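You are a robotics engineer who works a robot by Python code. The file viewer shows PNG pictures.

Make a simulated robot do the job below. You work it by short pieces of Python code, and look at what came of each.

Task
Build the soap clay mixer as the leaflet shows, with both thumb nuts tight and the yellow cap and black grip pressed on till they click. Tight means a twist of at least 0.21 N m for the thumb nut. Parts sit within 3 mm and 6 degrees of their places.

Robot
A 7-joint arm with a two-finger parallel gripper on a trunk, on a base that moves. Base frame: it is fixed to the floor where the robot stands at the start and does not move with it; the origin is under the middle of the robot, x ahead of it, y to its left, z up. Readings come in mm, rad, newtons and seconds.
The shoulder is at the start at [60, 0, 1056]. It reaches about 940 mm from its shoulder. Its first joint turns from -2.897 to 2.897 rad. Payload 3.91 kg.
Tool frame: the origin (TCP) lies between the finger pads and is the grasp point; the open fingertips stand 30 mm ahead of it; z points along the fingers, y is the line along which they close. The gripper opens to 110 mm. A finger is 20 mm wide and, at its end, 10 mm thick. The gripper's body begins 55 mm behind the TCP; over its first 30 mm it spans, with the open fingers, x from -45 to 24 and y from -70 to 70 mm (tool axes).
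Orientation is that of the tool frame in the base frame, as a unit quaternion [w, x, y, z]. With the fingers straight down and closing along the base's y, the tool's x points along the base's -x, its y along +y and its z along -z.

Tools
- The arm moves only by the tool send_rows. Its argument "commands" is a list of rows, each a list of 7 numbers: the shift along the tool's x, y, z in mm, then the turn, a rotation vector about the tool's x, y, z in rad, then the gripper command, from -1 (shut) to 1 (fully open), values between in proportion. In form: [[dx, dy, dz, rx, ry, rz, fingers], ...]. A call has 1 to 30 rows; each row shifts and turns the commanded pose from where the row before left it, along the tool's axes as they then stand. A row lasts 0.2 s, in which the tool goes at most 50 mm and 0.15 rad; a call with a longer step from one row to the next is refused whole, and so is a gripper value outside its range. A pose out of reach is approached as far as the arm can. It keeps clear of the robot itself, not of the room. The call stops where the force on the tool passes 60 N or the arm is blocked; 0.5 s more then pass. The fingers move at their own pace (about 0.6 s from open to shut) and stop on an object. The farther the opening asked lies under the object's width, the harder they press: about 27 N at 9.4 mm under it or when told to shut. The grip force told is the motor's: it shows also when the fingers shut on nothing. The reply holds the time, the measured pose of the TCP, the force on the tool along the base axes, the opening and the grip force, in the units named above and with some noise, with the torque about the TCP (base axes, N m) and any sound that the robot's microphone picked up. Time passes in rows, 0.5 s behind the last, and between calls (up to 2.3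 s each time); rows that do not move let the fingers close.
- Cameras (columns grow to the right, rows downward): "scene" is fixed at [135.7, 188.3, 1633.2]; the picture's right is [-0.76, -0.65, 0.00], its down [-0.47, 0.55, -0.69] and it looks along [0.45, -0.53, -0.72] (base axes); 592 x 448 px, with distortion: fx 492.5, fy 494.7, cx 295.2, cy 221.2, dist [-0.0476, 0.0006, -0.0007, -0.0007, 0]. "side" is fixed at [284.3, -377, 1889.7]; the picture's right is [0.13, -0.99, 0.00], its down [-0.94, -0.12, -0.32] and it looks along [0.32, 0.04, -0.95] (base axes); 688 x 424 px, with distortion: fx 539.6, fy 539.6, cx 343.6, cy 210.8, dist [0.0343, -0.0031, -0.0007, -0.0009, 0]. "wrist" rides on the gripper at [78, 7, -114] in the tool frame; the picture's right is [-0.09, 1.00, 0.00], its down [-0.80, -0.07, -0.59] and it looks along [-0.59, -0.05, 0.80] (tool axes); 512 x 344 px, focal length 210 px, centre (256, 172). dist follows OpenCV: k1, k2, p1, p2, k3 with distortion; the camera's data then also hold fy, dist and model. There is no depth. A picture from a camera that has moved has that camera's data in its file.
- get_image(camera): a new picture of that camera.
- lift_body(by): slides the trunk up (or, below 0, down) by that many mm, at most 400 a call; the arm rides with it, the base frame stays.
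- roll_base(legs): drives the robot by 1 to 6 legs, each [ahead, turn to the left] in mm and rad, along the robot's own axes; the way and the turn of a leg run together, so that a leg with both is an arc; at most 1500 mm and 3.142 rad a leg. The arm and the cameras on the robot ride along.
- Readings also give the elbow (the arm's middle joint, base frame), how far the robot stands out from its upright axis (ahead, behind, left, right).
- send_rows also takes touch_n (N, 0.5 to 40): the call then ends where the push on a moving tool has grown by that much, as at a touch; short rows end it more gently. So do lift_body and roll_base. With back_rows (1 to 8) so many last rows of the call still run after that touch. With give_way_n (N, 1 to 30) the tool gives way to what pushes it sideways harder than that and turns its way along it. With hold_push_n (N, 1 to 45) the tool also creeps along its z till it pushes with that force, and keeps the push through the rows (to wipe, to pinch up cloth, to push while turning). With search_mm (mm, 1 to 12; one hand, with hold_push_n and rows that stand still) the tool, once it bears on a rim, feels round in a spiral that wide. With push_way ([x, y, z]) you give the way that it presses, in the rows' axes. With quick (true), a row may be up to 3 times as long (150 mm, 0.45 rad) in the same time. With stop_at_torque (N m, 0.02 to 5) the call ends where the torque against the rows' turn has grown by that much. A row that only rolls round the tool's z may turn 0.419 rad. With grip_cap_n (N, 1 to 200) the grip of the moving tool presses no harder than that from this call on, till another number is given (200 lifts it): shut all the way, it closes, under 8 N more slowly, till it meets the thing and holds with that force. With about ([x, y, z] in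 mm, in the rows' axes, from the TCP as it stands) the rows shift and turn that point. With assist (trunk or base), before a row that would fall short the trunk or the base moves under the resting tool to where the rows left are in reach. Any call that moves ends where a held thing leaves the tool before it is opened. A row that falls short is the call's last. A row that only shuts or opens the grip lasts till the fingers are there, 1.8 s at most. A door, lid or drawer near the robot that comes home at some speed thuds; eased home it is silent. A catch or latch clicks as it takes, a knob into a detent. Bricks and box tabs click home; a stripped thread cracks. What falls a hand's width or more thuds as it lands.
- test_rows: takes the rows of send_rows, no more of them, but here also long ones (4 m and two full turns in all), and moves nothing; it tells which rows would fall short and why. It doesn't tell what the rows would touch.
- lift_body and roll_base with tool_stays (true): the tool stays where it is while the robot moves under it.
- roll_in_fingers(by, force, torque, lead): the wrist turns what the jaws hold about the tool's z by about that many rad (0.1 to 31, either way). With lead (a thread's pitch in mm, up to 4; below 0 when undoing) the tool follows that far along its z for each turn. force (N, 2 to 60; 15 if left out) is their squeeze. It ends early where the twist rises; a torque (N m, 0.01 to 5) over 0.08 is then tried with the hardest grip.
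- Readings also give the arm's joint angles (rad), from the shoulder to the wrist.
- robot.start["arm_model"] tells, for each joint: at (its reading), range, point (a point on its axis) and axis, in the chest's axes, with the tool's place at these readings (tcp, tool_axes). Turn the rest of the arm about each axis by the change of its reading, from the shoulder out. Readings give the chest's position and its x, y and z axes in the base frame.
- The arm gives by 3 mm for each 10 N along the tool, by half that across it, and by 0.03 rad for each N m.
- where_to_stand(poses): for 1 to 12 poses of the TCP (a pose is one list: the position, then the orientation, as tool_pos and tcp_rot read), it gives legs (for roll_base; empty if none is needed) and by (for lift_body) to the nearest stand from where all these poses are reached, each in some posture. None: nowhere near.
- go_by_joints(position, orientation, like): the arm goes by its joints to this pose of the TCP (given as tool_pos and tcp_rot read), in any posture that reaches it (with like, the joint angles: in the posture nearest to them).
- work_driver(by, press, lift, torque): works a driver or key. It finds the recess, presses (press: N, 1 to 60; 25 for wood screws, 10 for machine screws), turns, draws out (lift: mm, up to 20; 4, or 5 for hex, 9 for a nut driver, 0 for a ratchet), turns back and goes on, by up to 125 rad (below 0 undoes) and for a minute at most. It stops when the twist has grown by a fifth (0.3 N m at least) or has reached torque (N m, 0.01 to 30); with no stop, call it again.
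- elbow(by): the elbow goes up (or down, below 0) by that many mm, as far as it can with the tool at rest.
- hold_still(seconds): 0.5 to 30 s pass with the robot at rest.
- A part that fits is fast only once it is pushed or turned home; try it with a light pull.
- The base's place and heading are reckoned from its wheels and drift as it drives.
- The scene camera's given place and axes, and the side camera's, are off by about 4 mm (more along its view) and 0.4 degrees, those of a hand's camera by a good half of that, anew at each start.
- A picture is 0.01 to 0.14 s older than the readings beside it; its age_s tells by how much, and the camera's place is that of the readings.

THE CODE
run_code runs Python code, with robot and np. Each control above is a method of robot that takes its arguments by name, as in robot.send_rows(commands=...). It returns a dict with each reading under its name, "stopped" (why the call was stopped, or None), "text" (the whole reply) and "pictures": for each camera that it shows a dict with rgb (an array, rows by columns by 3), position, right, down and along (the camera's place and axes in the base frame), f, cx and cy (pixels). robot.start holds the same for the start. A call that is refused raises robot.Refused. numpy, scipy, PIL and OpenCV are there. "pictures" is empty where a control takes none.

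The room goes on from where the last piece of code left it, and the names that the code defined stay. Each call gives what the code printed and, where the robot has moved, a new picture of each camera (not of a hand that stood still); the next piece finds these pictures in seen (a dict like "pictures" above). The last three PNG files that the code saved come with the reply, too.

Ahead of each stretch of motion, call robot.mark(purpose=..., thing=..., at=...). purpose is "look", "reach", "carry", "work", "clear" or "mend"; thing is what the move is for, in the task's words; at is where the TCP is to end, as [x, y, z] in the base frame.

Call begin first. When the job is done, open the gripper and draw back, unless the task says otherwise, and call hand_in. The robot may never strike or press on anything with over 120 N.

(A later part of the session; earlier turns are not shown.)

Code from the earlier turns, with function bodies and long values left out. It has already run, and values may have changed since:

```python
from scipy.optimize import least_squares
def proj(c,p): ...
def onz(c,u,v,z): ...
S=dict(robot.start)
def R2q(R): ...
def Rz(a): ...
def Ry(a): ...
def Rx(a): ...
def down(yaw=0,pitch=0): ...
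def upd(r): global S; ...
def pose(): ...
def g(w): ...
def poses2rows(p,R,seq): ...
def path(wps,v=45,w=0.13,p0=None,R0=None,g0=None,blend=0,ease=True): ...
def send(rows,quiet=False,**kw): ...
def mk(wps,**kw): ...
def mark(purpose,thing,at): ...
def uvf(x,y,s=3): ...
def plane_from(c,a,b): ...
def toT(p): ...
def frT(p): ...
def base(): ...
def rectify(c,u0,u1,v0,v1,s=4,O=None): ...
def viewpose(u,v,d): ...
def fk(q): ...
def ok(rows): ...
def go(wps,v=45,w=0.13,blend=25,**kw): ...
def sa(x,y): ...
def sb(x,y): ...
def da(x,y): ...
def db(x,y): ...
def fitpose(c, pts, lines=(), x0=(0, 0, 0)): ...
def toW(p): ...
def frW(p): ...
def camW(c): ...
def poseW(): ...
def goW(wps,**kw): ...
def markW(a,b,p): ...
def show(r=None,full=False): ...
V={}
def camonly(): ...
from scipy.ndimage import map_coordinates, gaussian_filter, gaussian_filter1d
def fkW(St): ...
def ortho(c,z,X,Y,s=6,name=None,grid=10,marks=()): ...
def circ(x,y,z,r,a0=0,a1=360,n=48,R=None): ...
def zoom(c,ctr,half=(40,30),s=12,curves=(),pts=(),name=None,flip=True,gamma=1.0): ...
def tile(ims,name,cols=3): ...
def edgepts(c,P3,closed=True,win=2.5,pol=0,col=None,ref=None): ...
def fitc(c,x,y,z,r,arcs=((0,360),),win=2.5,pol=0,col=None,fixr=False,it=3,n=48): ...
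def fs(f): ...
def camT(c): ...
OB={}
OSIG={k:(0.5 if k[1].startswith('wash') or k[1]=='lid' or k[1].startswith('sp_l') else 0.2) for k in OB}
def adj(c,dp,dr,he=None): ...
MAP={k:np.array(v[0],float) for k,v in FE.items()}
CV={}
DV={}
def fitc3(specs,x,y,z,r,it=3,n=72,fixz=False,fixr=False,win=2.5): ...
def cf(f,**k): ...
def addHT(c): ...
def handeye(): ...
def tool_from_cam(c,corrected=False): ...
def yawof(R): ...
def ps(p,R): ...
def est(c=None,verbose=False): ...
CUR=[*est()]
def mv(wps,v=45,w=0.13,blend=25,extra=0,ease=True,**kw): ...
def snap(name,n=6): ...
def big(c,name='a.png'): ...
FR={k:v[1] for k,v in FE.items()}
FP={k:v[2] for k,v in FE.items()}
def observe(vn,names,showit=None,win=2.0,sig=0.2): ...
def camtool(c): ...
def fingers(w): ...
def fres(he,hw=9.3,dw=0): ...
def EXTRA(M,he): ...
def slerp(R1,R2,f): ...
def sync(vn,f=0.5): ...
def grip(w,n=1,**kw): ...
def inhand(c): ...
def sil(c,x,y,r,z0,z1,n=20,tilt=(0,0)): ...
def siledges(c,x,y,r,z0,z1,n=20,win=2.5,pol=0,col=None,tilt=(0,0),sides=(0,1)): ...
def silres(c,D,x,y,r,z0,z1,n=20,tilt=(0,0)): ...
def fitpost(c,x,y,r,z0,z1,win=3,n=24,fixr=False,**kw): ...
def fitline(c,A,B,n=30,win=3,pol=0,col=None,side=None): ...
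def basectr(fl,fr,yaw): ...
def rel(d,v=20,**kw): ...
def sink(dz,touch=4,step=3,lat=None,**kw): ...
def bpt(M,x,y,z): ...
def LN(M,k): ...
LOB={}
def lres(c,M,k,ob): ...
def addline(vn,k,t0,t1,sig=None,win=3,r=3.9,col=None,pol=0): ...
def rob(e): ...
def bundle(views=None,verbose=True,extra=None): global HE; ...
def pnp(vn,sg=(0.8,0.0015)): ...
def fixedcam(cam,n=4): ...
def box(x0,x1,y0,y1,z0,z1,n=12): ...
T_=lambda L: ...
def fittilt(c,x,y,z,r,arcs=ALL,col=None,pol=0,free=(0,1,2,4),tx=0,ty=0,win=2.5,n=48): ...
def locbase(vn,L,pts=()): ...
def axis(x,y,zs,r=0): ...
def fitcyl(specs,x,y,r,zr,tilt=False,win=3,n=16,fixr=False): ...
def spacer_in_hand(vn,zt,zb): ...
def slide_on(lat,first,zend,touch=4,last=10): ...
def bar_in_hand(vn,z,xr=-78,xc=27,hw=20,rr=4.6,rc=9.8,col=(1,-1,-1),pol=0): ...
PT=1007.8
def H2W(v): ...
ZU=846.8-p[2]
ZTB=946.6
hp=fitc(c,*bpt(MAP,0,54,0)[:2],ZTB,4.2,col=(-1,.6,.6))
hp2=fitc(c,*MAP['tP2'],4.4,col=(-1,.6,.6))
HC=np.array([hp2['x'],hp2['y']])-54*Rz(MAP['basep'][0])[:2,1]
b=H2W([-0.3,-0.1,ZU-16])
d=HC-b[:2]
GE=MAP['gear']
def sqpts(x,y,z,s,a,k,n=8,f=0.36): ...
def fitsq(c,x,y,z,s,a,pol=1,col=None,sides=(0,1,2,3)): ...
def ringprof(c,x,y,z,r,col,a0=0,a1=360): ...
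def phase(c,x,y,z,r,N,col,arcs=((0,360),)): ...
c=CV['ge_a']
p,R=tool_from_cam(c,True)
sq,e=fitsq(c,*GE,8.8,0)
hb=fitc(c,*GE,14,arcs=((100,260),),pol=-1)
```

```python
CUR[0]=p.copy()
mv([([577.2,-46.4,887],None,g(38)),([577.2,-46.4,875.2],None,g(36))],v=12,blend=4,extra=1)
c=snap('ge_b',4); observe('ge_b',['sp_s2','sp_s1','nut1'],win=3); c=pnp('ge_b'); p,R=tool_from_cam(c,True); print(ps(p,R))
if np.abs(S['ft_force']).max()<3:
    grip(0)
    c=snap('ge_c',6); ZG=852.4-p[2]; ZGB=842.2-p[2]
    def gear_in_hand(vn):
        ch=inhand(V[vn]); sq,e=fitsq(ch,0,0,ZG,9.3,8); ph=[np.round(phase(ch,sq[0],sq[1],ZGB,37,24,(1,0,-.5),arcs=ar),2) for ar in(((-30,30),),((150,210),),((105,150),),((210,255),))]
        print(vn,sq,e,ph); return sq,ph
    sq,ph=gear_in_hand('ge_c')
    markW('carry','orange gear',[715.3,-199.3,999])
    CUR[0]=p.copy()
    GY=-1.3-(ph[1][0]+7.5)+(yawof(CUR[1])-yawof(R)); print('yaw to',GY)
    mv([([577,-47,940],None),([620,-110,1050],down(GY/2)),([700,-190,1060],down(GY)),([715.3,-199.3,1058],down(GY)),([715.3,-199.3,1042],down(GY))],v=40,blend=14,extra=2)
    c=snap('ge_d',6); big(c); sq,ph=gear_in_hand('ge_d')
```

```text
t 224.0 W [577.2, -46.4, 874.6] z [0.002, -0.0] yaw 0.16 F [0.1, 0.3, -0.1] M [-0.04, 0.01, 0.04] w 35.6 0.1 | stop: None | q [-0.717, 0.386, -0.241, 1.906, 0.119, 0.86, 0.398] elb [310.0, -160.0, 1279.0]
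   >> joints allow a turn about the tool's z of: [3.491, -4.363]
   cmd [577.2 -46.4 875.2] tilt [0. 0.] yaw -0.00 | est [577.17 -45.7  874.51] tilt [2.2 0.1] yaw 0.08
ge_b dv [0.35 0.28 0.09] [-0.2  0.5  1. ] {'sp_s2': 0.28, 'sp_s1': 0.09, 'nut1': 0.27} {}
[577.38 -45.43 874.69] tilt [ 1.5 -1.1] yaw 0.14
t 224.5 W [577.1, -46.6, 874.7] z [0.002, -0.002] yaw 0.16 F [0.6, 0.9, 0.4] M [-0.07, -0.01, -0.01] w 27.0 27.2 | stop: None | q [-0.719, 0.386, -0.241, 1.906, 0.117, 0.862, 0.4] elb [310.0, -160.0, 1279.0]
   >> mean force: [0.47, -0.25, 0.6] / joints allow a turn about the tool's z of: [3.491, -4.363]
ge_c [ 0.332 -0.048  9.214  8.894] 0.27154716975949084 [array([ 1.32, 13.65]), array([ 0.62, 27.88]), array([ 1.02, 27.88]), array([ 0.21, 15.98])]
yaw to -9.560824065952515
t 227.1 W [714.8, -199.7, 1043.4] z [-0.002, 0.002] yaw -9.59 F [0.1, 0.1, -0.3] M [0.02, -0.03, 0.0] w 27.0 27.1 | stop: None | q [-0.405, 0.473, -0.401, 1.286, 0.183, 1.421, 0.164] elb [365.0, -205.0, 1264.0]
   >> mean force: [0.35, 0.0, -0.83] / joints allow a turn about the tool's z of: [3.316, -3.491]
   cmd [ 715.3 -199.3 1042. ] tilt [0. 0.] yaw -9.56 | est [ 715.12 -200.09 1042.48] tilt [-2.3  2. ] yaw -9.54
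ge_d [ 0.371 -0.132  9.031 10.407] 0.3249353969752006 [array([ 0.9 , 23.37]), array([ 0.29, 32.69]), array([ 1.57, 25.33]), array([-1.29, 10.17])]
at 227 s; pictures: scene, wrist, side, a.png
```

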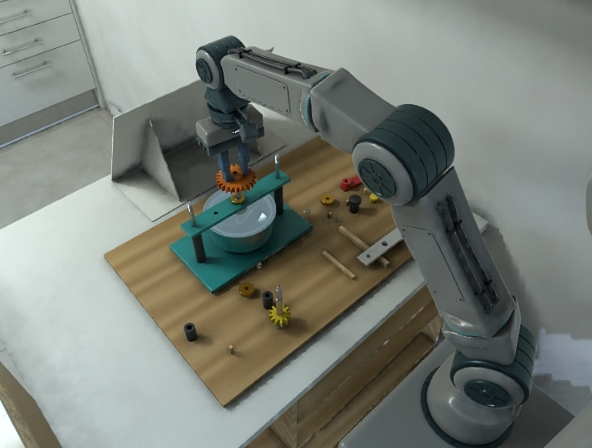

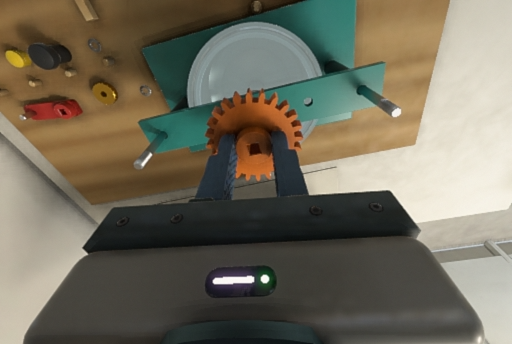

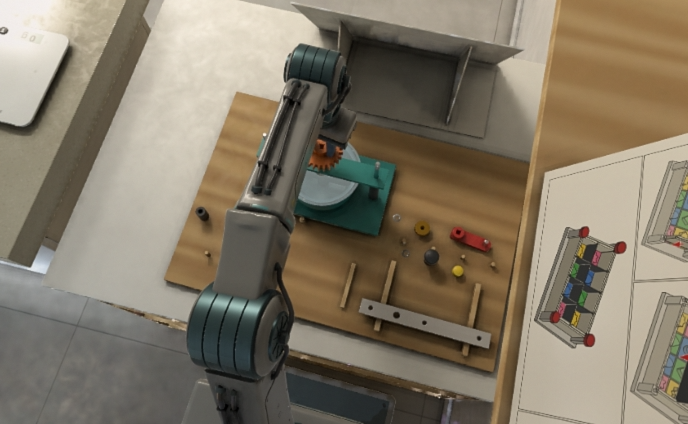

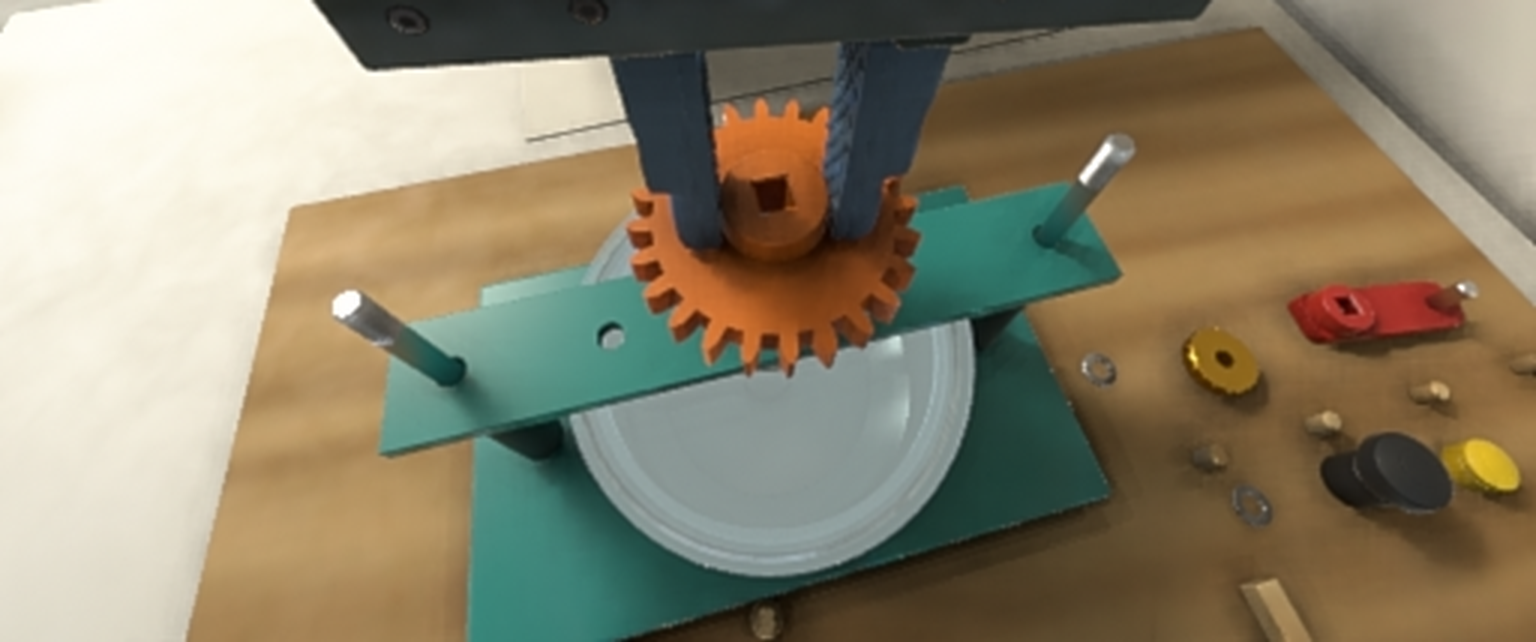

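```python
cg,_=locbase('bu_g',[('pL',955,988),('pR',955,988),('eN',.02,.97),('eR',.03,.3),('eL',.03,.35)],['nut2','tP2'])
fb=fitc(cg,715.3,-199.3,954.6,14,arcs=((-130,-25),(25,130)),col=(-1,0,1)); print('bushing',fs(fb)); 
fy=fitpost(cg,715.3,-199.3,3.5,980,987); print('tip',fs(fy),onz(cg,*uvf(768,222+390),990.5))
c,cvs=locbase('ge_d',[('pL',955,988),('pR',955,988),('eN',.02,.65),('eR',.03,.3),('eL',.03,.35)],['nut2','tP2'])
p,R=tool_from_cam(c,True)
gc=H2W([0.3,-0.1,ZG-22]); SH=np.array([(fb['x']+715.3)/2,(fy['y']+fb['y'])/2]); d=SH-gc[:2]; print('gear',gc,'shaft',SH,d)
if np.abs(d).max()<2.5:
    CUR[0]=p.copy(); r=sink(48,touch=3.5,step=3,lat=d)
    c=snap('ge_e',6); big(c)
```

```text
bu_g dv [-0.1  -0.21  0.09] [-0.2  0.4  0.2] {'nut2': 0.06, 'tP2': 0.16} {'pL': 0.07, 'pR': 0.02, 'eN': 0.18, 'eR': 0.04, 'eL': 0.14}
tool [ 715.59 -200.22 1026.3 ] tilt [4.3 0.1] yaw 0.07
bushing x 714.79 y -199.04 z 954.6 r 14.04 rms 0.14 n 28
tip x 715.33 y -198.99 z 980.0 r 3.31 rms 0.15 n 39 [ 715.391 -198.854  990.5  ]
ge_d dv [-1.16  0.65 -0.13] [ 0.3  1.5 -0.5] {'nut2': 0.08, 'tP2': 0.06} {'pL': 0.03, 'pR': 0.05, 'eN': 0.17, 'eR': 0.18, 'eL': 0.26}
tool [ 714.75 -200.38 1041.93] tilt [-3.4  2.3] yaw -9.57
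gear [ 714.872 -200.427  997.642] shaft [ 715.045 -199.018] [0.172 1.409]
t 231.1 W [715.2, -198.3, 999.5] z [-0.002, 0.002] yaw -9.59 F [-0.5, 0.4, 1.8] M [-0.01, -0.02, -0.01] w 27.0 26.9 | stop: stopped in row 17: the force on the tool changed by as much as was asked; the commanded pose now lies on the row's line, as far along as the tool got | q [-0.408, 0.489, -0.389, 1.386, 0.188, 1.307, 0.161] elb [367.0, -205.0, 1260.0]
   >> joints allow a turn about the tool's z of: [3.316, -3.491] / stopped in row 17: the force on the tool changed by as much as was asked; the commanded pose now lies on the row's line, as far along as the tool got
   cmd [ 714.92 -198.97  993.93] tilt [0. 0.] yaw -9.56 | est [ 715.06 -198.23  998.83] tilt [-2.5  1.5] yaw -9.59
at 231 s; pictures: scene, wrist, side, a.png
```

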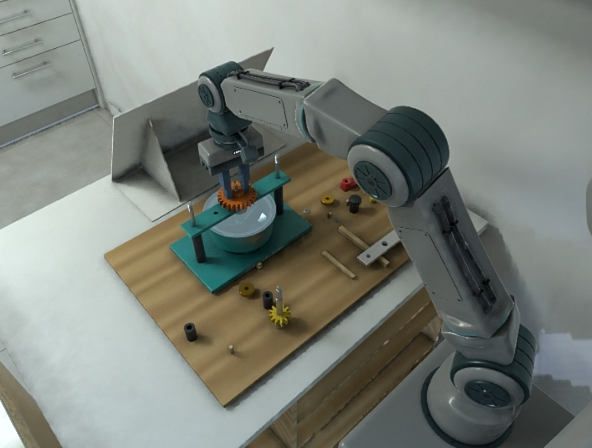

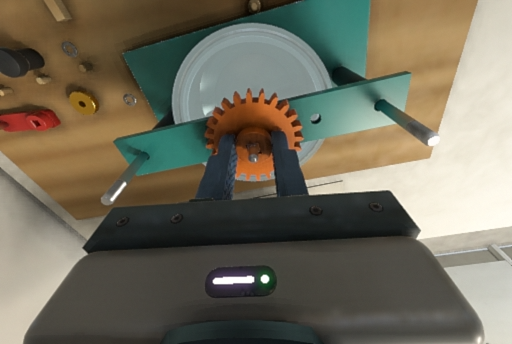

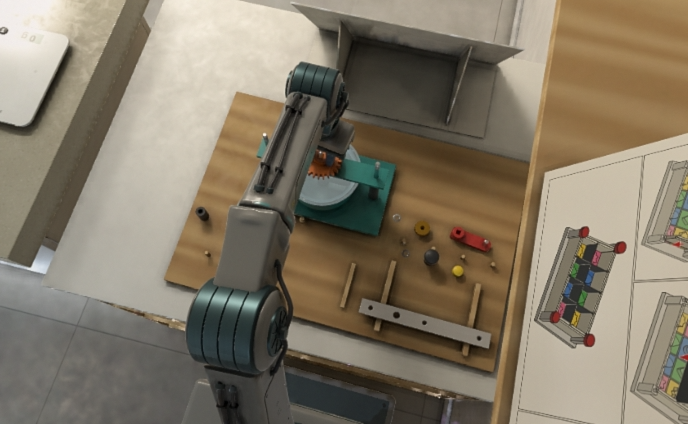

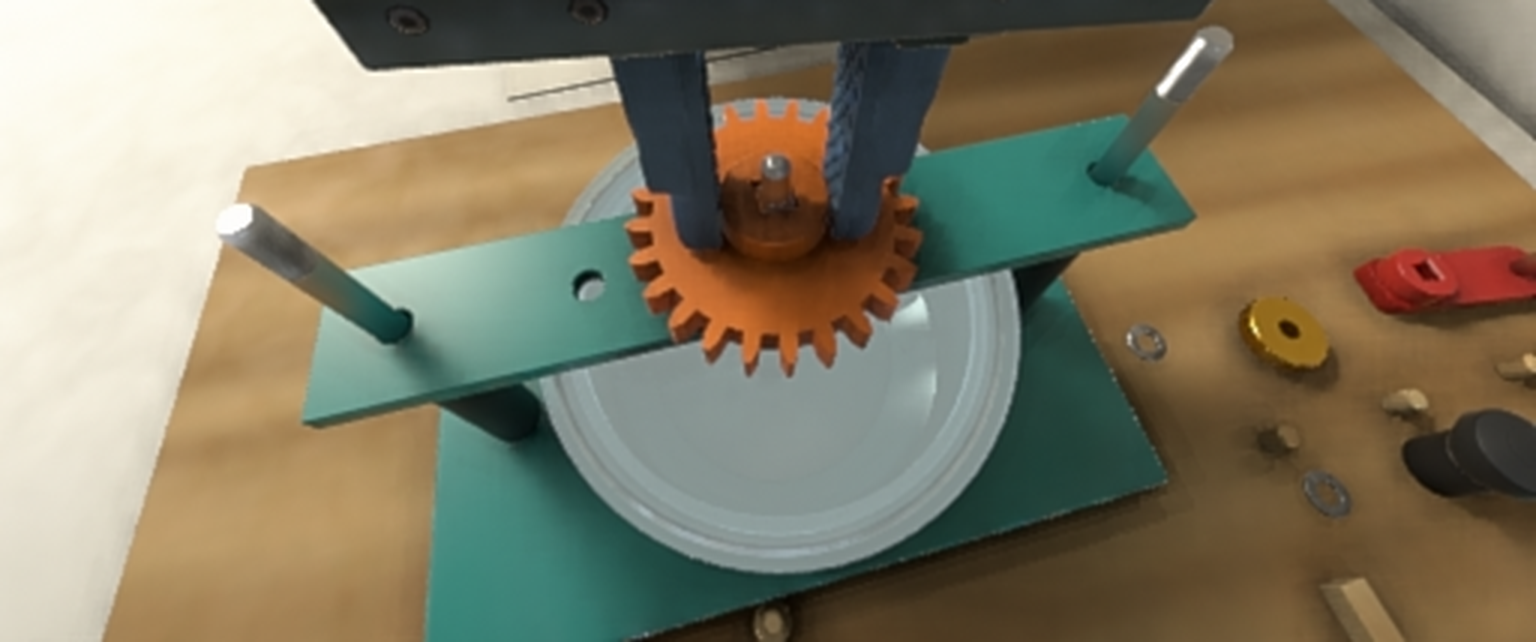

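```python
markW('clear','orange gear',[715,-199,1040])
grip(38,1)
mv([([715.1,-198.8,1036],None,g(38))],v=35)
c=snap('ge_f',6); big(c,'c.png')
A1=MAP['sp_s1']
markW('reach','short spacer',[A1[0],A1[1],877])
mv([([690,-180,1046],down(-7),g(36)),([620,-50,1000],down(0),g(34)),([A1[0],A1[1],945],down(0),g(32)),([A1[0],A1[1],908],down(0),g(32))],v=45,blend=18,extra=1)
c=snap('ss_a',6); big(c)
observe('ss_a',['sp_s2','sp_s1','nut1'],'b.png',win=3); c=pnp('ss_a'); p,R=tool_from_cam(c,True); print(ps(p,R),fs(fitc(c,*A1,4.7,pol=1)))
```

```text
t 231.7 W [714.6, -198.2, 998.7] z [-0.002, 0.002] yaw -9.59 F [-0.7, -0.9, 0.8] M [0.04, -0.02, -0.03] w 38.1 0.1 | stop: None | q [-0.408, 0.487, -0.389, 1.389, 0.188, 1.306, 0.159] elb [368.0, -205.0, 1262.0]
   >> mean force: [-0.08, -0.09, 0.14] / joints allow a turn about the tool's z of: [3.316, -3.491]
t 232.5 W [714.8, -199.3, 1036.1] z [-0.002, 0.002] yaw -9.59 F [0.3, 0.2, 0.6] M [0.02, 0.01, -0.02] w 38.1 0.0 | stop: None | q [-0.4, 0.473, -0.389, 1.299, 0.18, 1.407, 0.169] elb [364.0, -204.0, 1264.0]
   >> joints allow a turn about the tool's z of: [3.316, -3.491]
   cmd [ 715.1 -198.8 1036. ] tilt [-2.5  1.5] yaw -9.59 | est [ 714.62 -198.58 1036.07] tilt [-2.8  3.3] yaw -9.56
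t 234.8 W [588.2, 21.9, 907.3] z [0.004, -0.004] yaw -0.19 F [-0.6, -0.9, 0.0] M [0.01, -0.02, 0.0] w 31.8 0.2 | stop: None | q [-0.792, 0.445, -0.216, 1.702, 0.103, 1.005, 0.527] elb [318.0, -139.0, 1269.0]
   >> joints allow a turn about the tool's z of: [3.316, -4.538]
   cmd [589.05  22.06 908.  ] tilt [0. 0.] yaw -0.00 | est [588.4   22.19 907.9 ] tilt [ 4.3 -4.4] yaw -0.20
ss_a dv [ 0.04 -0.48 -0.61] [-0.4  0.7  1.1] {'sp_s2': 0.29, 'sp_s1': 0.1, 'nut1': 0.24} {}
[588.86  22.21 908.04] tilt [ 4.4 -5.2] yaw -0.15 x 589.16 y 22.07 z 864.7 r 4.82 rms 0.15 n 48
at 235 s; pictures: scene, wrist, side, c.png, a.png, b.png
```

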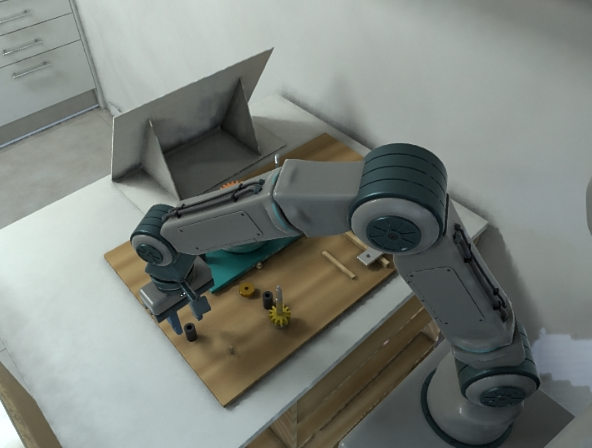

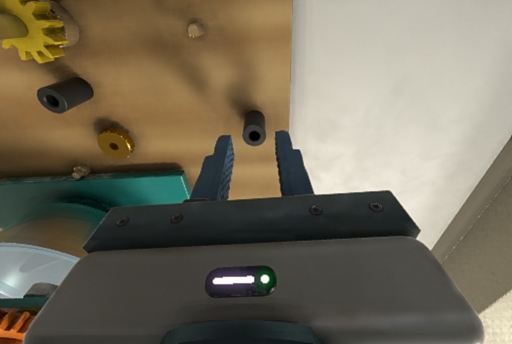

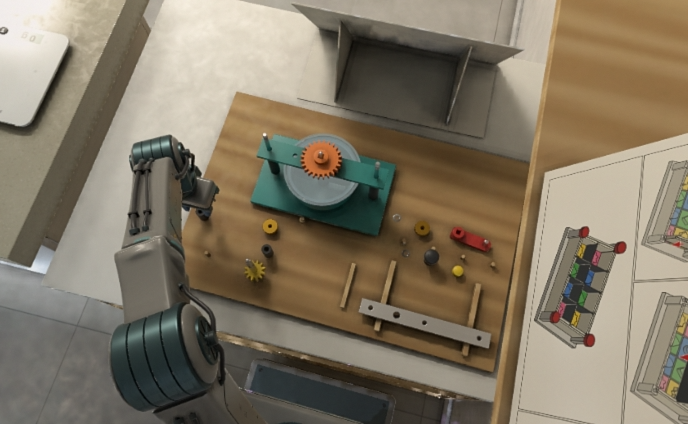

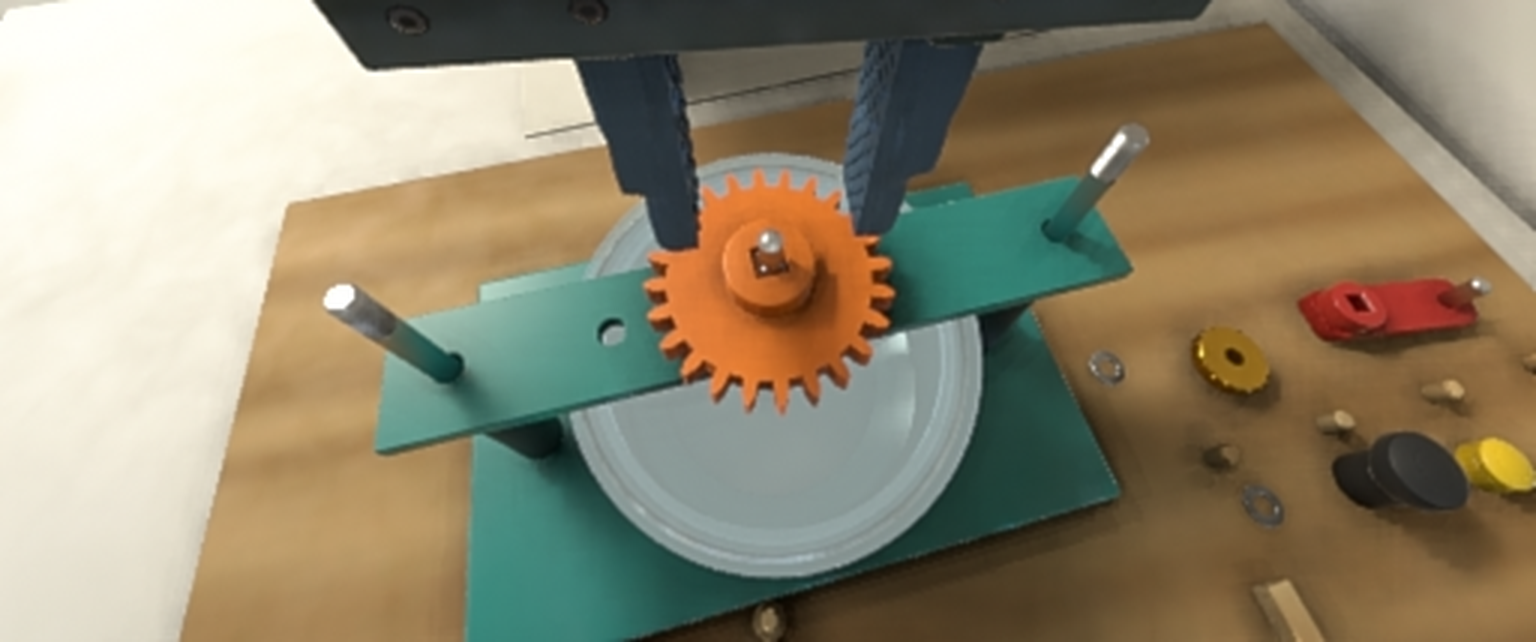

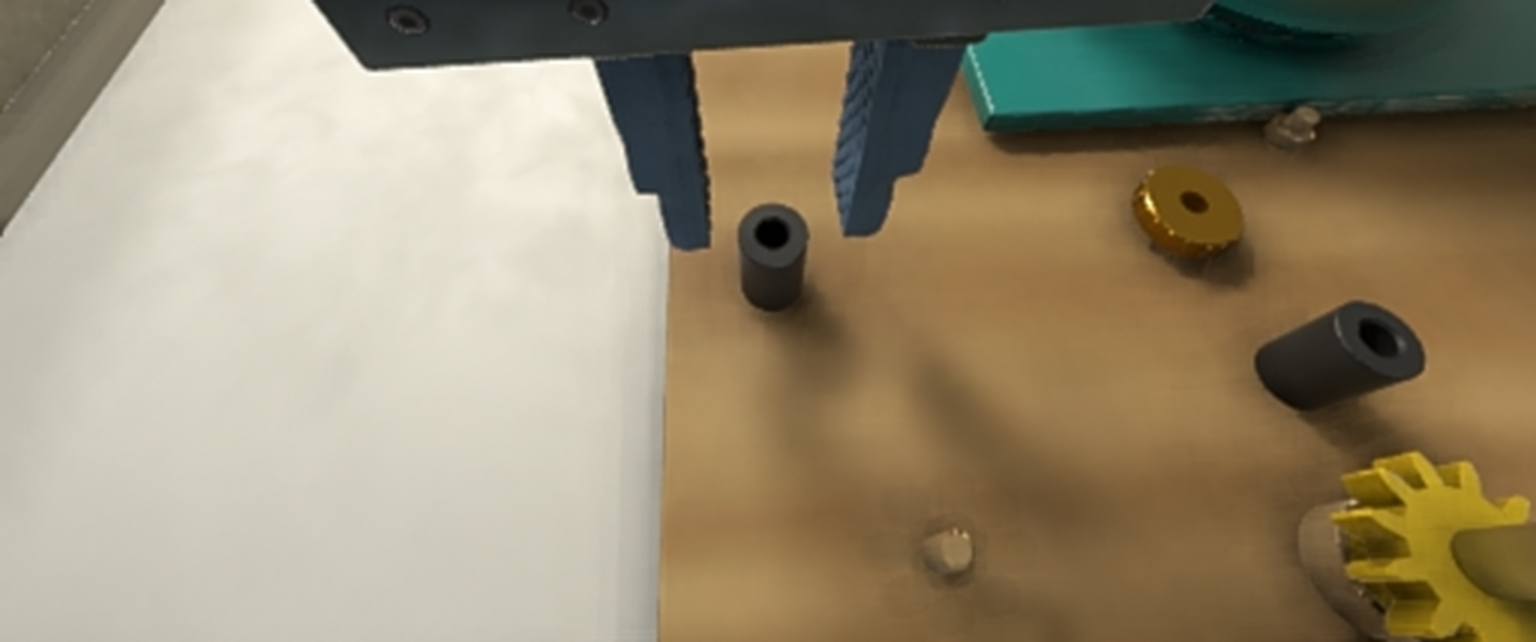

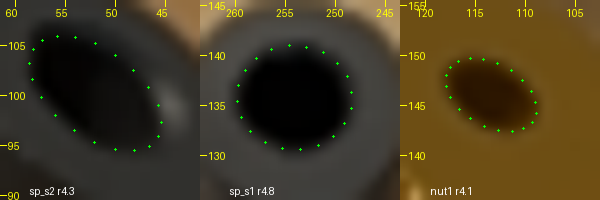

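```python
def short_spacer(tag,A,post,marks):
    global p,R
    mv([([A[0],A[1],893],down(0),g(30)),([A[0],A[1],877],down(0),g(28))],v=14,blend=4,extra=1)
    c=snap(tag+'_b',4); observe(tag+'_b',marks,win=3); c=pnp(tag+'_b'); p,R=tool_from_cam(c,True); print(ps(p,R))
    assert np.abs(p[:2]-A[:2]).max()<2.5
    grip(0)
    snap(tag+'_c',4); zt,zb=864.8-p[2],830.6-p[2]; spacer_in_hand(tag+'_c',zt,zb)
    markW('carry','short spacer',[post[0],post[1],993])
    CUR[0]=p.copy(); zh=PT+5.5-zb
    mid=np.r_[(p[:2]*0.45+post[:2]*0.55)-[18,0],zh+4]
    mv([([p[0],p[1],945],None),(mid,None),([post[0]-6,post[1],zh+12],None),([post[0],post[1],zh+10],None),([post[0],post[1],zh],None)],v=42,blend=12,extra=2)
    snap(tag+'_d',6); return zt,zb
sync('ss_a',0.7)
PL=bpt(MAP,0,105,0); PR=bpt(MAP,0,-105,0)
zt,zb=short_spacer('ss',np.array([589.1,22.1]),PL,['sp_s1','sp_s2','nut1'])
big(CV['ss_d'])
c,cvs=locbase('ss_d',[('pL',952,985),('pR',955,988),('eN',.02,.97),('eR',.03,.25),('eL',.03,.35)],['nut2','tP2'])
p,R=tool_from_cam(c,True); T1,B1=spacer_in_hand('ss_d',zt,zb); Bw=H2W(B1); d=(PL-Bw)[:2]; print(Bw,PL,d)
```

```text
sync [588.86  22.21 908.04] tilt [ 4.4 -5.2] yaw -0.15
t 236.2 W [589.9, 21.7, 876.7] z [-0.006, 0.006] yaw -0.19 F [-0.4, 0.5, 0.1] M [-0.03, 0.02, -0.03] w 28.1 0.0 | stop: None | q [-0.799, 0.489, -0.234, 1.731, 0.145, 0.939, 0.492] elb [325.0, -126.0, 1260.0]
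   >> joints allow a turn about the tool's z of: [3.316, -4.363]
   cmd [589.1  22.1 877. ] tilt [0. 0.] yaw -0.00 | est [589.76  22.03 877.06] tilt [-5.6  5.5] yaw -0.21
ss_b dv [ 0.25  0.46 -0.24] [-0.   0.8  1.4] {'sp_s1': 0.07, 'sp_s2': 0.26, 'nut1': 0.27} {}
[590.09  22.31 877.07] tilt [-6.5  4.6] yaw -0.12
t 236.8 W [590.2, 22.1, 876.4] z [-0.006, 0.006] yaw -0.19 F [0.1, -0.2, 0.4] M [-0.01, -0.03, -0.01] w 18.9 27.0 | stop: None | q [-0.799, 0.49, -0.234, 1.731, 0.145, 0.939, 0.492] elb [328.0, -125.0, 1260.0]
   >> mean force: [-0.27, -0.11, 0.13] / joints allow a turn about the tool's z of: [3.316, -4.363]
ss_c top x -0.84 y -0.12 z -12.3 r 4.98 rms 0.18 n 48 | foot x -0.70 y -0.24 z -46.5 r 9.80 rms 0.15 n 17 | side x -0.67 y 0.22 z -44.5 r 9.91 rms 0.43 n 41
t 239.3 W [716.5, -94.1, 1060.4] z [-0.006, 0.006] yaw -0.19 F [0.3, -0.9, 0.9] M [-0.0, -0.02, 0.01] w 18.9 26.5 | stop: None | q [-0.489, 0.538, -0.284, 1.114, 0.15, 1.513, 0.218] elb [376.0, -178.0, 1250.0]
   >> mean force: [0.63, 0.05, 0.23] / joints allow a turn about the tool's z of: [3.142, -3.491]
   cmd [ 717.5   -94.07 1059.77] tilt [0. 0.] yaw -0.00 | est [ 716.75  -94.7  1059.76] tilt [-5.8  4.8] yaw -0.15
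ss_d dv [-0.87  0.57 -0.06] [ 0.1  0.2 -0.2] {'nut2': 0.09, 'tP2': 0.49} {'pL': 0.16, 'pR': 0.09, 'eN': 0.14, 'eR': 0.05, 'eL': 0.55}
tool [ 716.68  -94.92 1059.82] tilt [-5.5  4.1] yaw -0.18
ss_d top x -0.78 y -0.12 z -12.3 r 5.00 rms 0.23 n 48 | foot x -0.49 y -0.16 z -46.5 r 9.80 rms 0.13 n 18 | side x -0.47 y 0.17 z -44.5 r 10.00 rms 0.30 n 42
[ 715.928  -94.558 1013.351] [717.499 -94.074 845.058] [1.571 0.484]
at 239 s; pictures: scene, wrist, side, a.png
```

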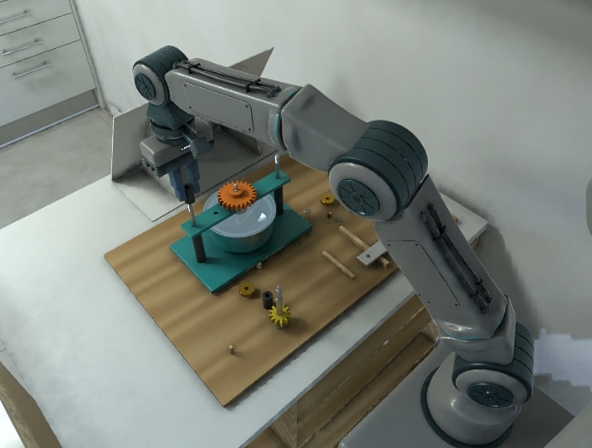

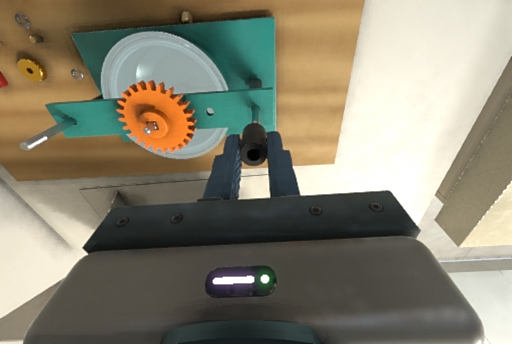

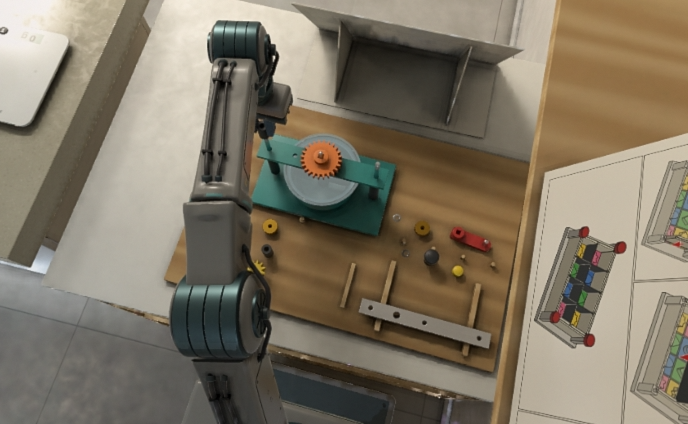

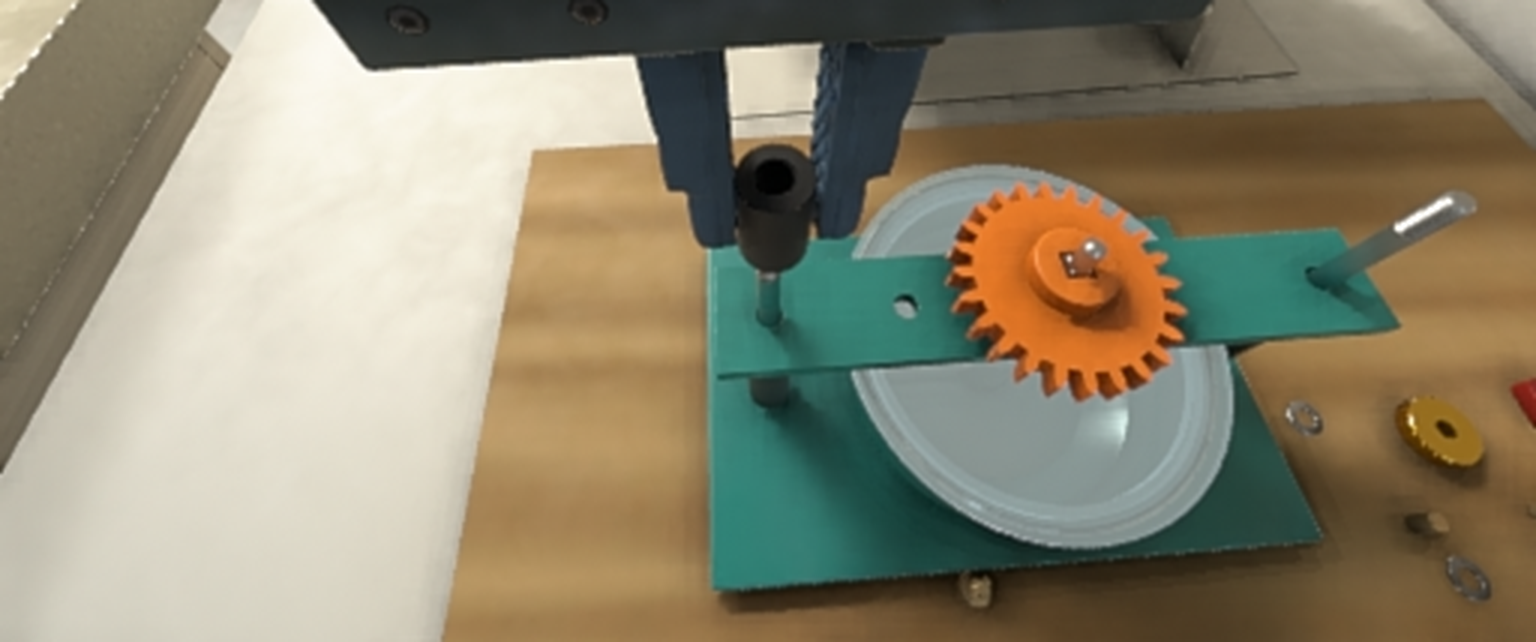

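```python
CUR[0]=p.copy(); ok1=slide_on(d,20,993.0); print(ok1); snap('ss_e',4)
big(CV['ss_e'],'a.png')
```

```text
t 241.3 W [720.4, -95.0, 1038.2] z [-0.006, 0.006] yaw -0.19 F [-0.0, -0.2, 0.2] M [-0.03, 0.0, -0.06] w 18.9 27.1 | stop: None | q [-0.489, 0.546, -0.281, 1.159, 0.152, 1.459, 0.216] elb [378.0, -174.0, 1249.0]
   >> joints allow a turn about the tool's z of: [3.142, -3.491]
   cmd [ 718.25  -94.44 1039.82] tilt [0. 0.] yaw -0.00 | est [ 719.8   -94.13 1038.46] tilt [-5.2  5.7] yaw -0.18
t 242.2 W [719.1, -93.3, 1003.6] z [-0.006, 0.006] yaw -0.19 F [0.2, -0.1, -0.3] M [0.03, -0.01, -0.02] w 18.9 27.4 | stop: None | q [-0.492, 0.553, -0.274, 1.248, 0.152, 1.363, 0.211] elb [381.0, -171.0, 1245.0]
   >> joints allow a turn about the tool's z of: [3.142, -3.491]
   cmd [ 718.25  -94.44 1004.36] tilt [0. 0.] yaw -0.00 | est [ 719.39  -94.18 1003.5 ] tilt [-5.6  5.1] yaw -0.19
t 244.0 W [718.1, -92.8, 992.8] z [-0.006, 0.004] yaw -0.19 F [-0.5, -0.4, 0.5] M [0.0, 0.05, 0.02] w 18.9 26.7 | stop: stopped in row 6: the force on the tool changed by as much as was asked; the commanded pose now lies on the row's line, as far along as the tool got | q [-0.518, 0.56, -0.311, 1.276, 0.175, 1.335, 0.195] elb [377.0, -167.0, 1244.0]
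   >> joints allow a turn about the tool's z of: [3.142, -3.491] / stopped in row 6: the force on the tool changed by as much as was asked; the commanded pose now lies on the row's line, as far along as the tool got
   cmd [718.25 -94.44 990.36] tilt [0. 0.] yaw -0.00 | est [718.35 -92.88 992.39] tilt [-5.5  4.9] yaw -0.17
True
at 244 s; pictures: scene, wrist, side, a.png
```

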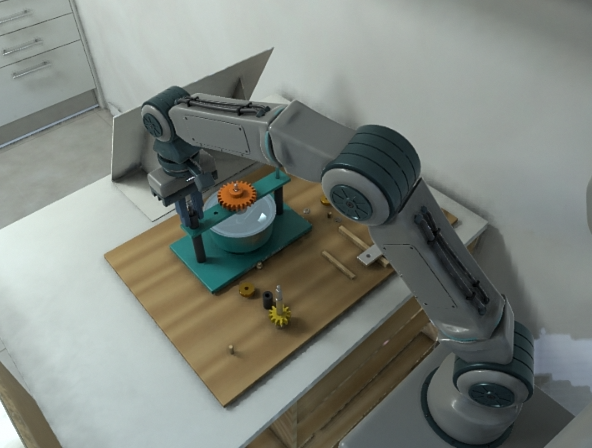

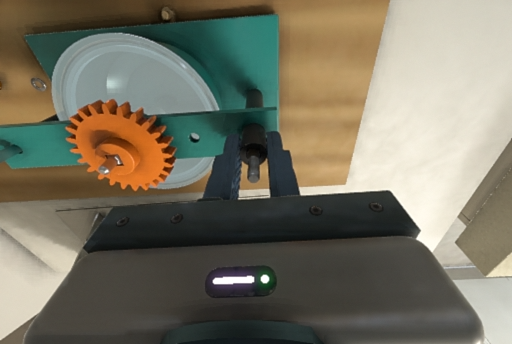

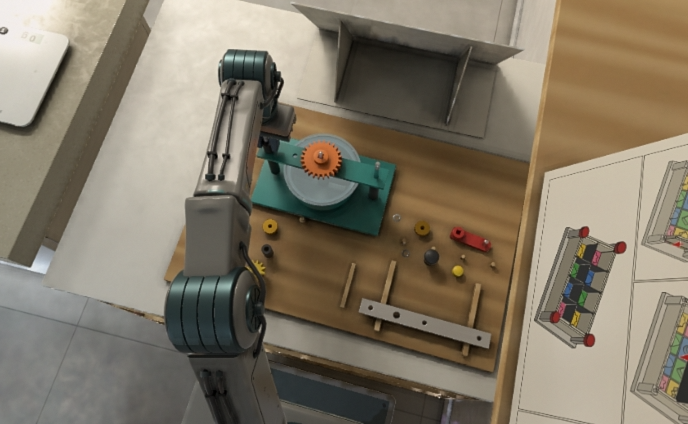

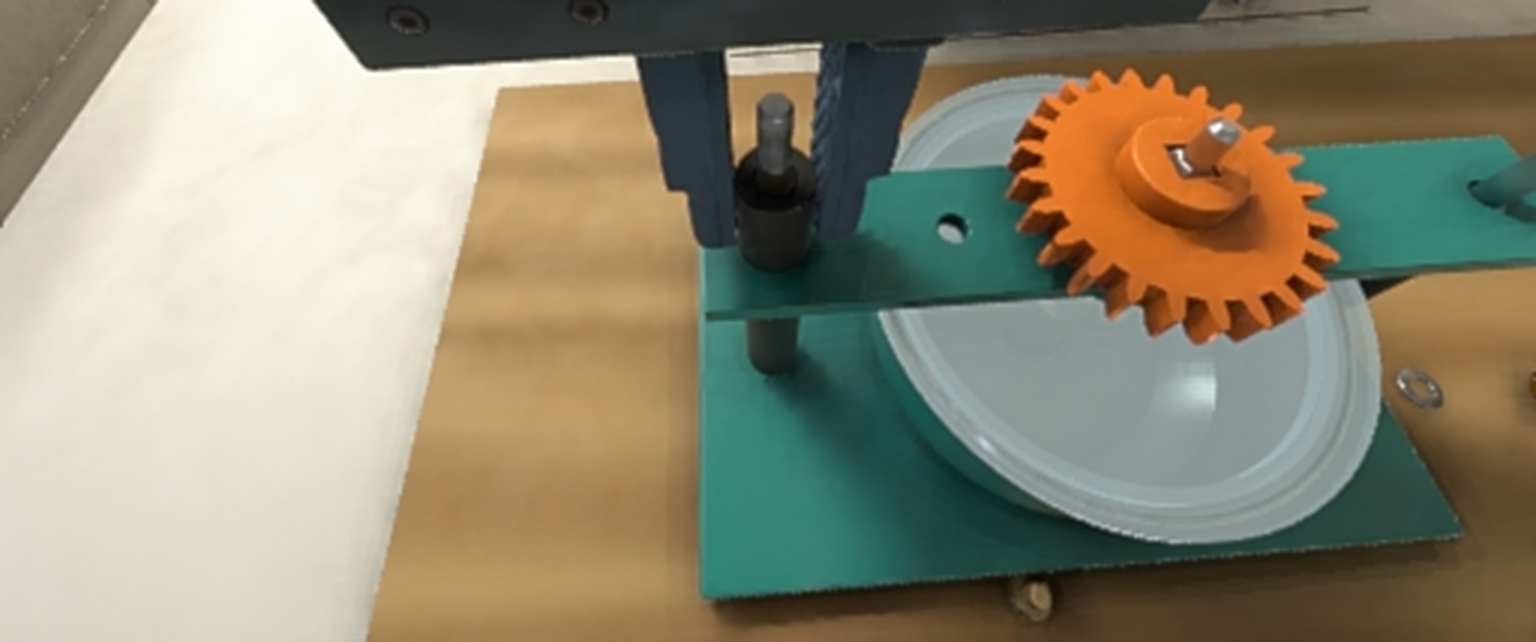

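```python
markW('clear','short spacer',[PL[0],PL[1],1046])
grip(30,1)
A=np.array(MAP['sp_s2']); print(A)
markW('reach','short spacer',[A[0],A[1],877])
c0=CUR[0].copy()
mv([([c0[0],c0[1],1048],down(0),g(30)),([640,-108,1035],down(0),g(30)),([A[0]+8,A[1],975],down(0),g(30)),([A[0]+1,A[1],940],down(0),g(30)),([A[0],A[1],908],down(0),g(30))],v=42,blend=14,extra=2)
snap('s2_a',5); big(CV['s2_a'],'a.png')
```

```text
t 244.6 W [718.1, -92.6, 992.5] z [-0.006, 0.004] yaw -0.19 F [-0.4, 0.1, 0.0] M [-0.02, 0.02, 0.02] w 29.8 0.2 | stop: None | q [-0.518, 0.56, -0.311, 1.276, 0.175, 1.335, 0.197] elb [378.0, -168.0, 1241.0]
   >> mean force: [-0.03, 0.08, 0.26] / joints allow a turn about the tool's z of: [3.142, -3.491]
[ 546.302 -127.332  864.716]
t 246.9 W [547.7, -129.8, 908.0] z [0.002, -0.0] yaw 0.27 F [0.2, -0.9, -0.6] M [-0.03, -0.01, -0.02] w 29.8 0.0 | stop: None | q [-0.627, 0.201, -0.281, 2.072, 0.07, 0.874, 0.283] elb [267.0, -217.0, 1308.0]
   >> mean force: [0.26, 0.17, -0.74] / joints allow a turn about the tool's z of: [3.665, -3.491]
   cmd [ 546.3  -127.33  908.  ] tilt [0. 0.] yaw -0.00 | est [ 548.04 -129.17  907.27] tilt [ 3.5 -0.9] yaw 0.32
at 247 s; pictures: scene, wrist, side, a.png
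```

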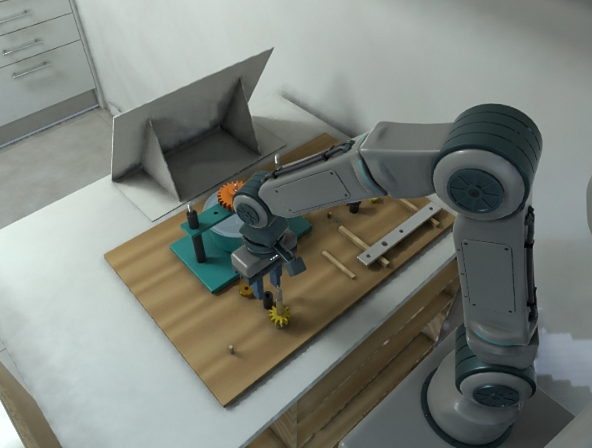

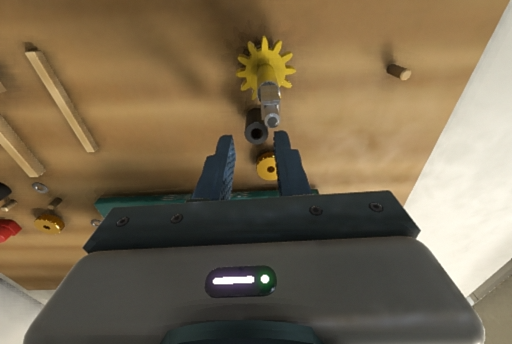

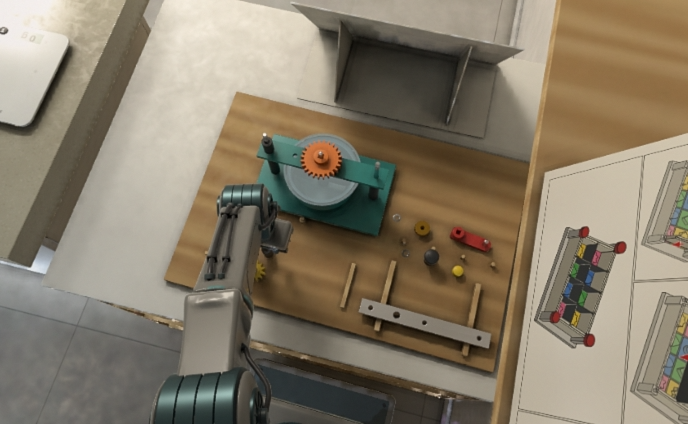

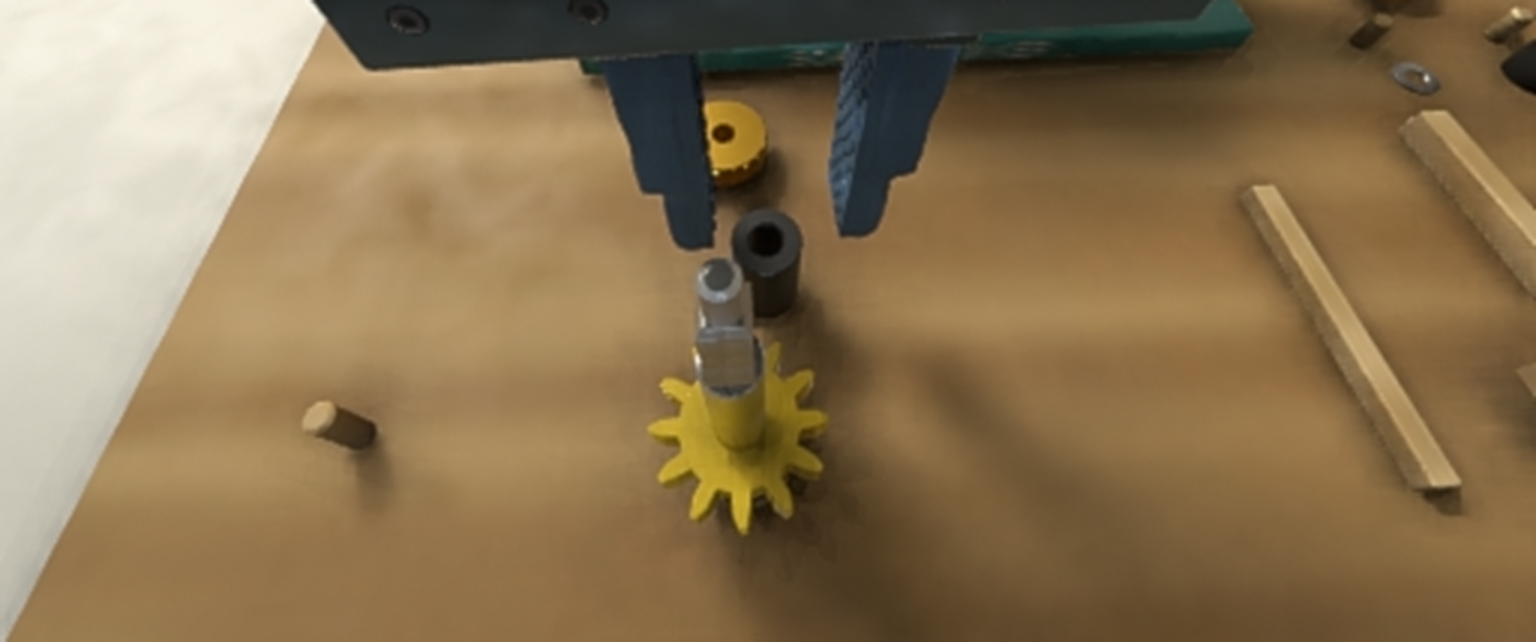

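```python
for D_ in (OB,LOB,OSIG):
    for k in [k for k in D_ if k[0]=='s2_a']: del D_[k]
DV.pop('s2_a',None)
V['s3_a']=V.pop('s2_a'); CV['s3_a']=CV.pop('s2_a')
observe('s3_a',['sp_s2','nut1','wash2','nut2'],'b.png',win=3)
c=pnp('s3_a'); print(ps(*tool_from_cam(c,True)))
zoom(c,(268,85),(40,55),9,name='a.png')
```

```text
s3_a dv [-0.4   0.85  0.63] [ 0.2 -0.  -1.3] {'sp_s2': 0.08, 'nut1': 0.03, 'wash2': 0.43, 'nut2': 0.05} {}
[ 548.48 -129.42  906.81] tilt [ 4.7 -1.7] yaw 0.28
at 247 s; pictures: b.png, a.png
```

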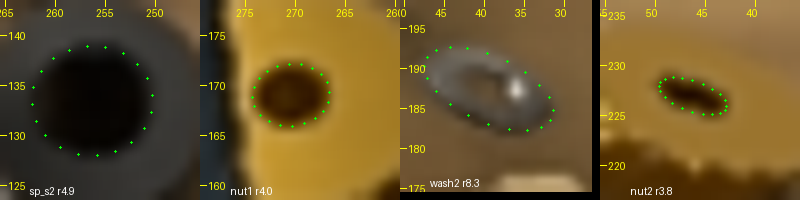

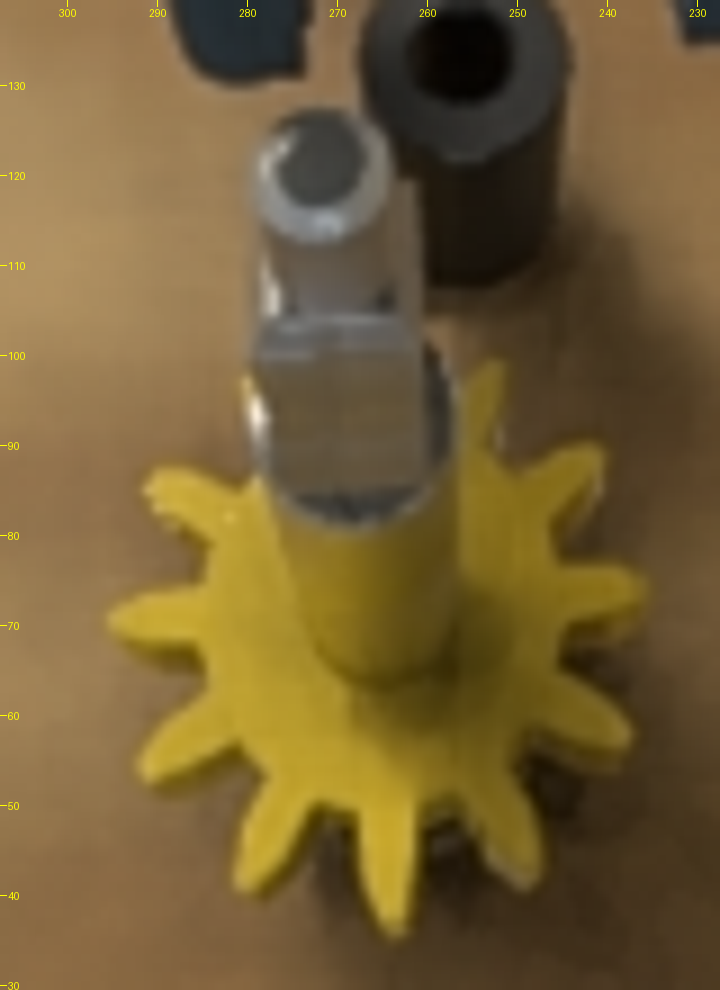

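```python
sync('s3_a',0.4)
zt,zb=short_spacer('s3',A,PR,['sp_s2','nut1'])
big(CV['s3_d'],'a.png')
```

```text
sync [ 548.48 -129.42  906.81] tilt [ 4.7 -1.7] yaw 0.28
t 248.0 W [545.6, -127.1, 876.7] z [0.0, 0.0] yaw 0.27 F [-0.7, -0.5, 0.1] M [0.0, 0.01, 0.0] w 28.1 0.2 | stop: None | q [-0.62, 0.246, -0.271, 2.114, 0.087, 0.791, 0.274] elb [278.0, -205.0, 1298.0]
   >> joints allow a turn about the tool's z of: [3.665, -3.491]
   cmd [ 546.3  -127.33  877.  ] tilt [0. 0.] yaw -0.00 | est [ 545.44 -127.31  877.44] tilt [ 1.5 -1.8] yaw 0.25
s3_b dv [-0.34  0.94 -0.5 ] [ 0.2  0.2 -0.5] {'sp_s2': 0.26, 'nut1': 0.28} {}
[ 545.55 -127.1   877.18] tilt [ 2.2 -2.2] yaw 0.23
t 248.6 W [545.6, -127.0, 876.9] z [0.0, 0.0] yaw 0.27 F [-0.7, -0.2, 0.5] M [-0.02, -0.01, -0.02] w 19.0 26.7 | stop: None | q [-0.621, 0.246, -0.271, 2.114, 0.087, 0.791, 0.274] elb [278.0, -205.0, 1298.0]
   >> mean force: [-0.09, -0.03, 0.46] / joints allow a turn about the tool's z of: [3.665, -3.491]
s3_c top x 0.76 y -0.51 z -12.4 r 4.92 rms 0.35 n 40 | foot x 0.38 y 0.11 z -46.6 r 9.80 rms 0.21 n 8 | side x 0.24 y -1.20 z -44.6 r 8.59 rms 0.29 n 32
t 251.3 W [711.8, -303.8, 1059.7] z [0.0, 0.0] yaw 0.27 F [-0.9, 0.2, 0.1] M [0.02, 0.04, 0.0] w 19.0 26.7 | stop: None | q [-0.25, 0.454, -0.452, 1.276, 0.192, 1.452, -0.208] elb [365.0, -241.0, 1269.0]
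   >> mean force: [0.08, -0.32, -0.27] / joints allow a turn about the tool's z of: [3.665, -2.967]
   cmd [ 712.   -304.   1059.88] tilt [0. 0.] yaw -0.00 | est [ 711.49 -303.37 1059.94] tilt [ 1.2 -1.6] yaw 0.29
at 251 s; pictures: scene, wrist, side, a.png
```

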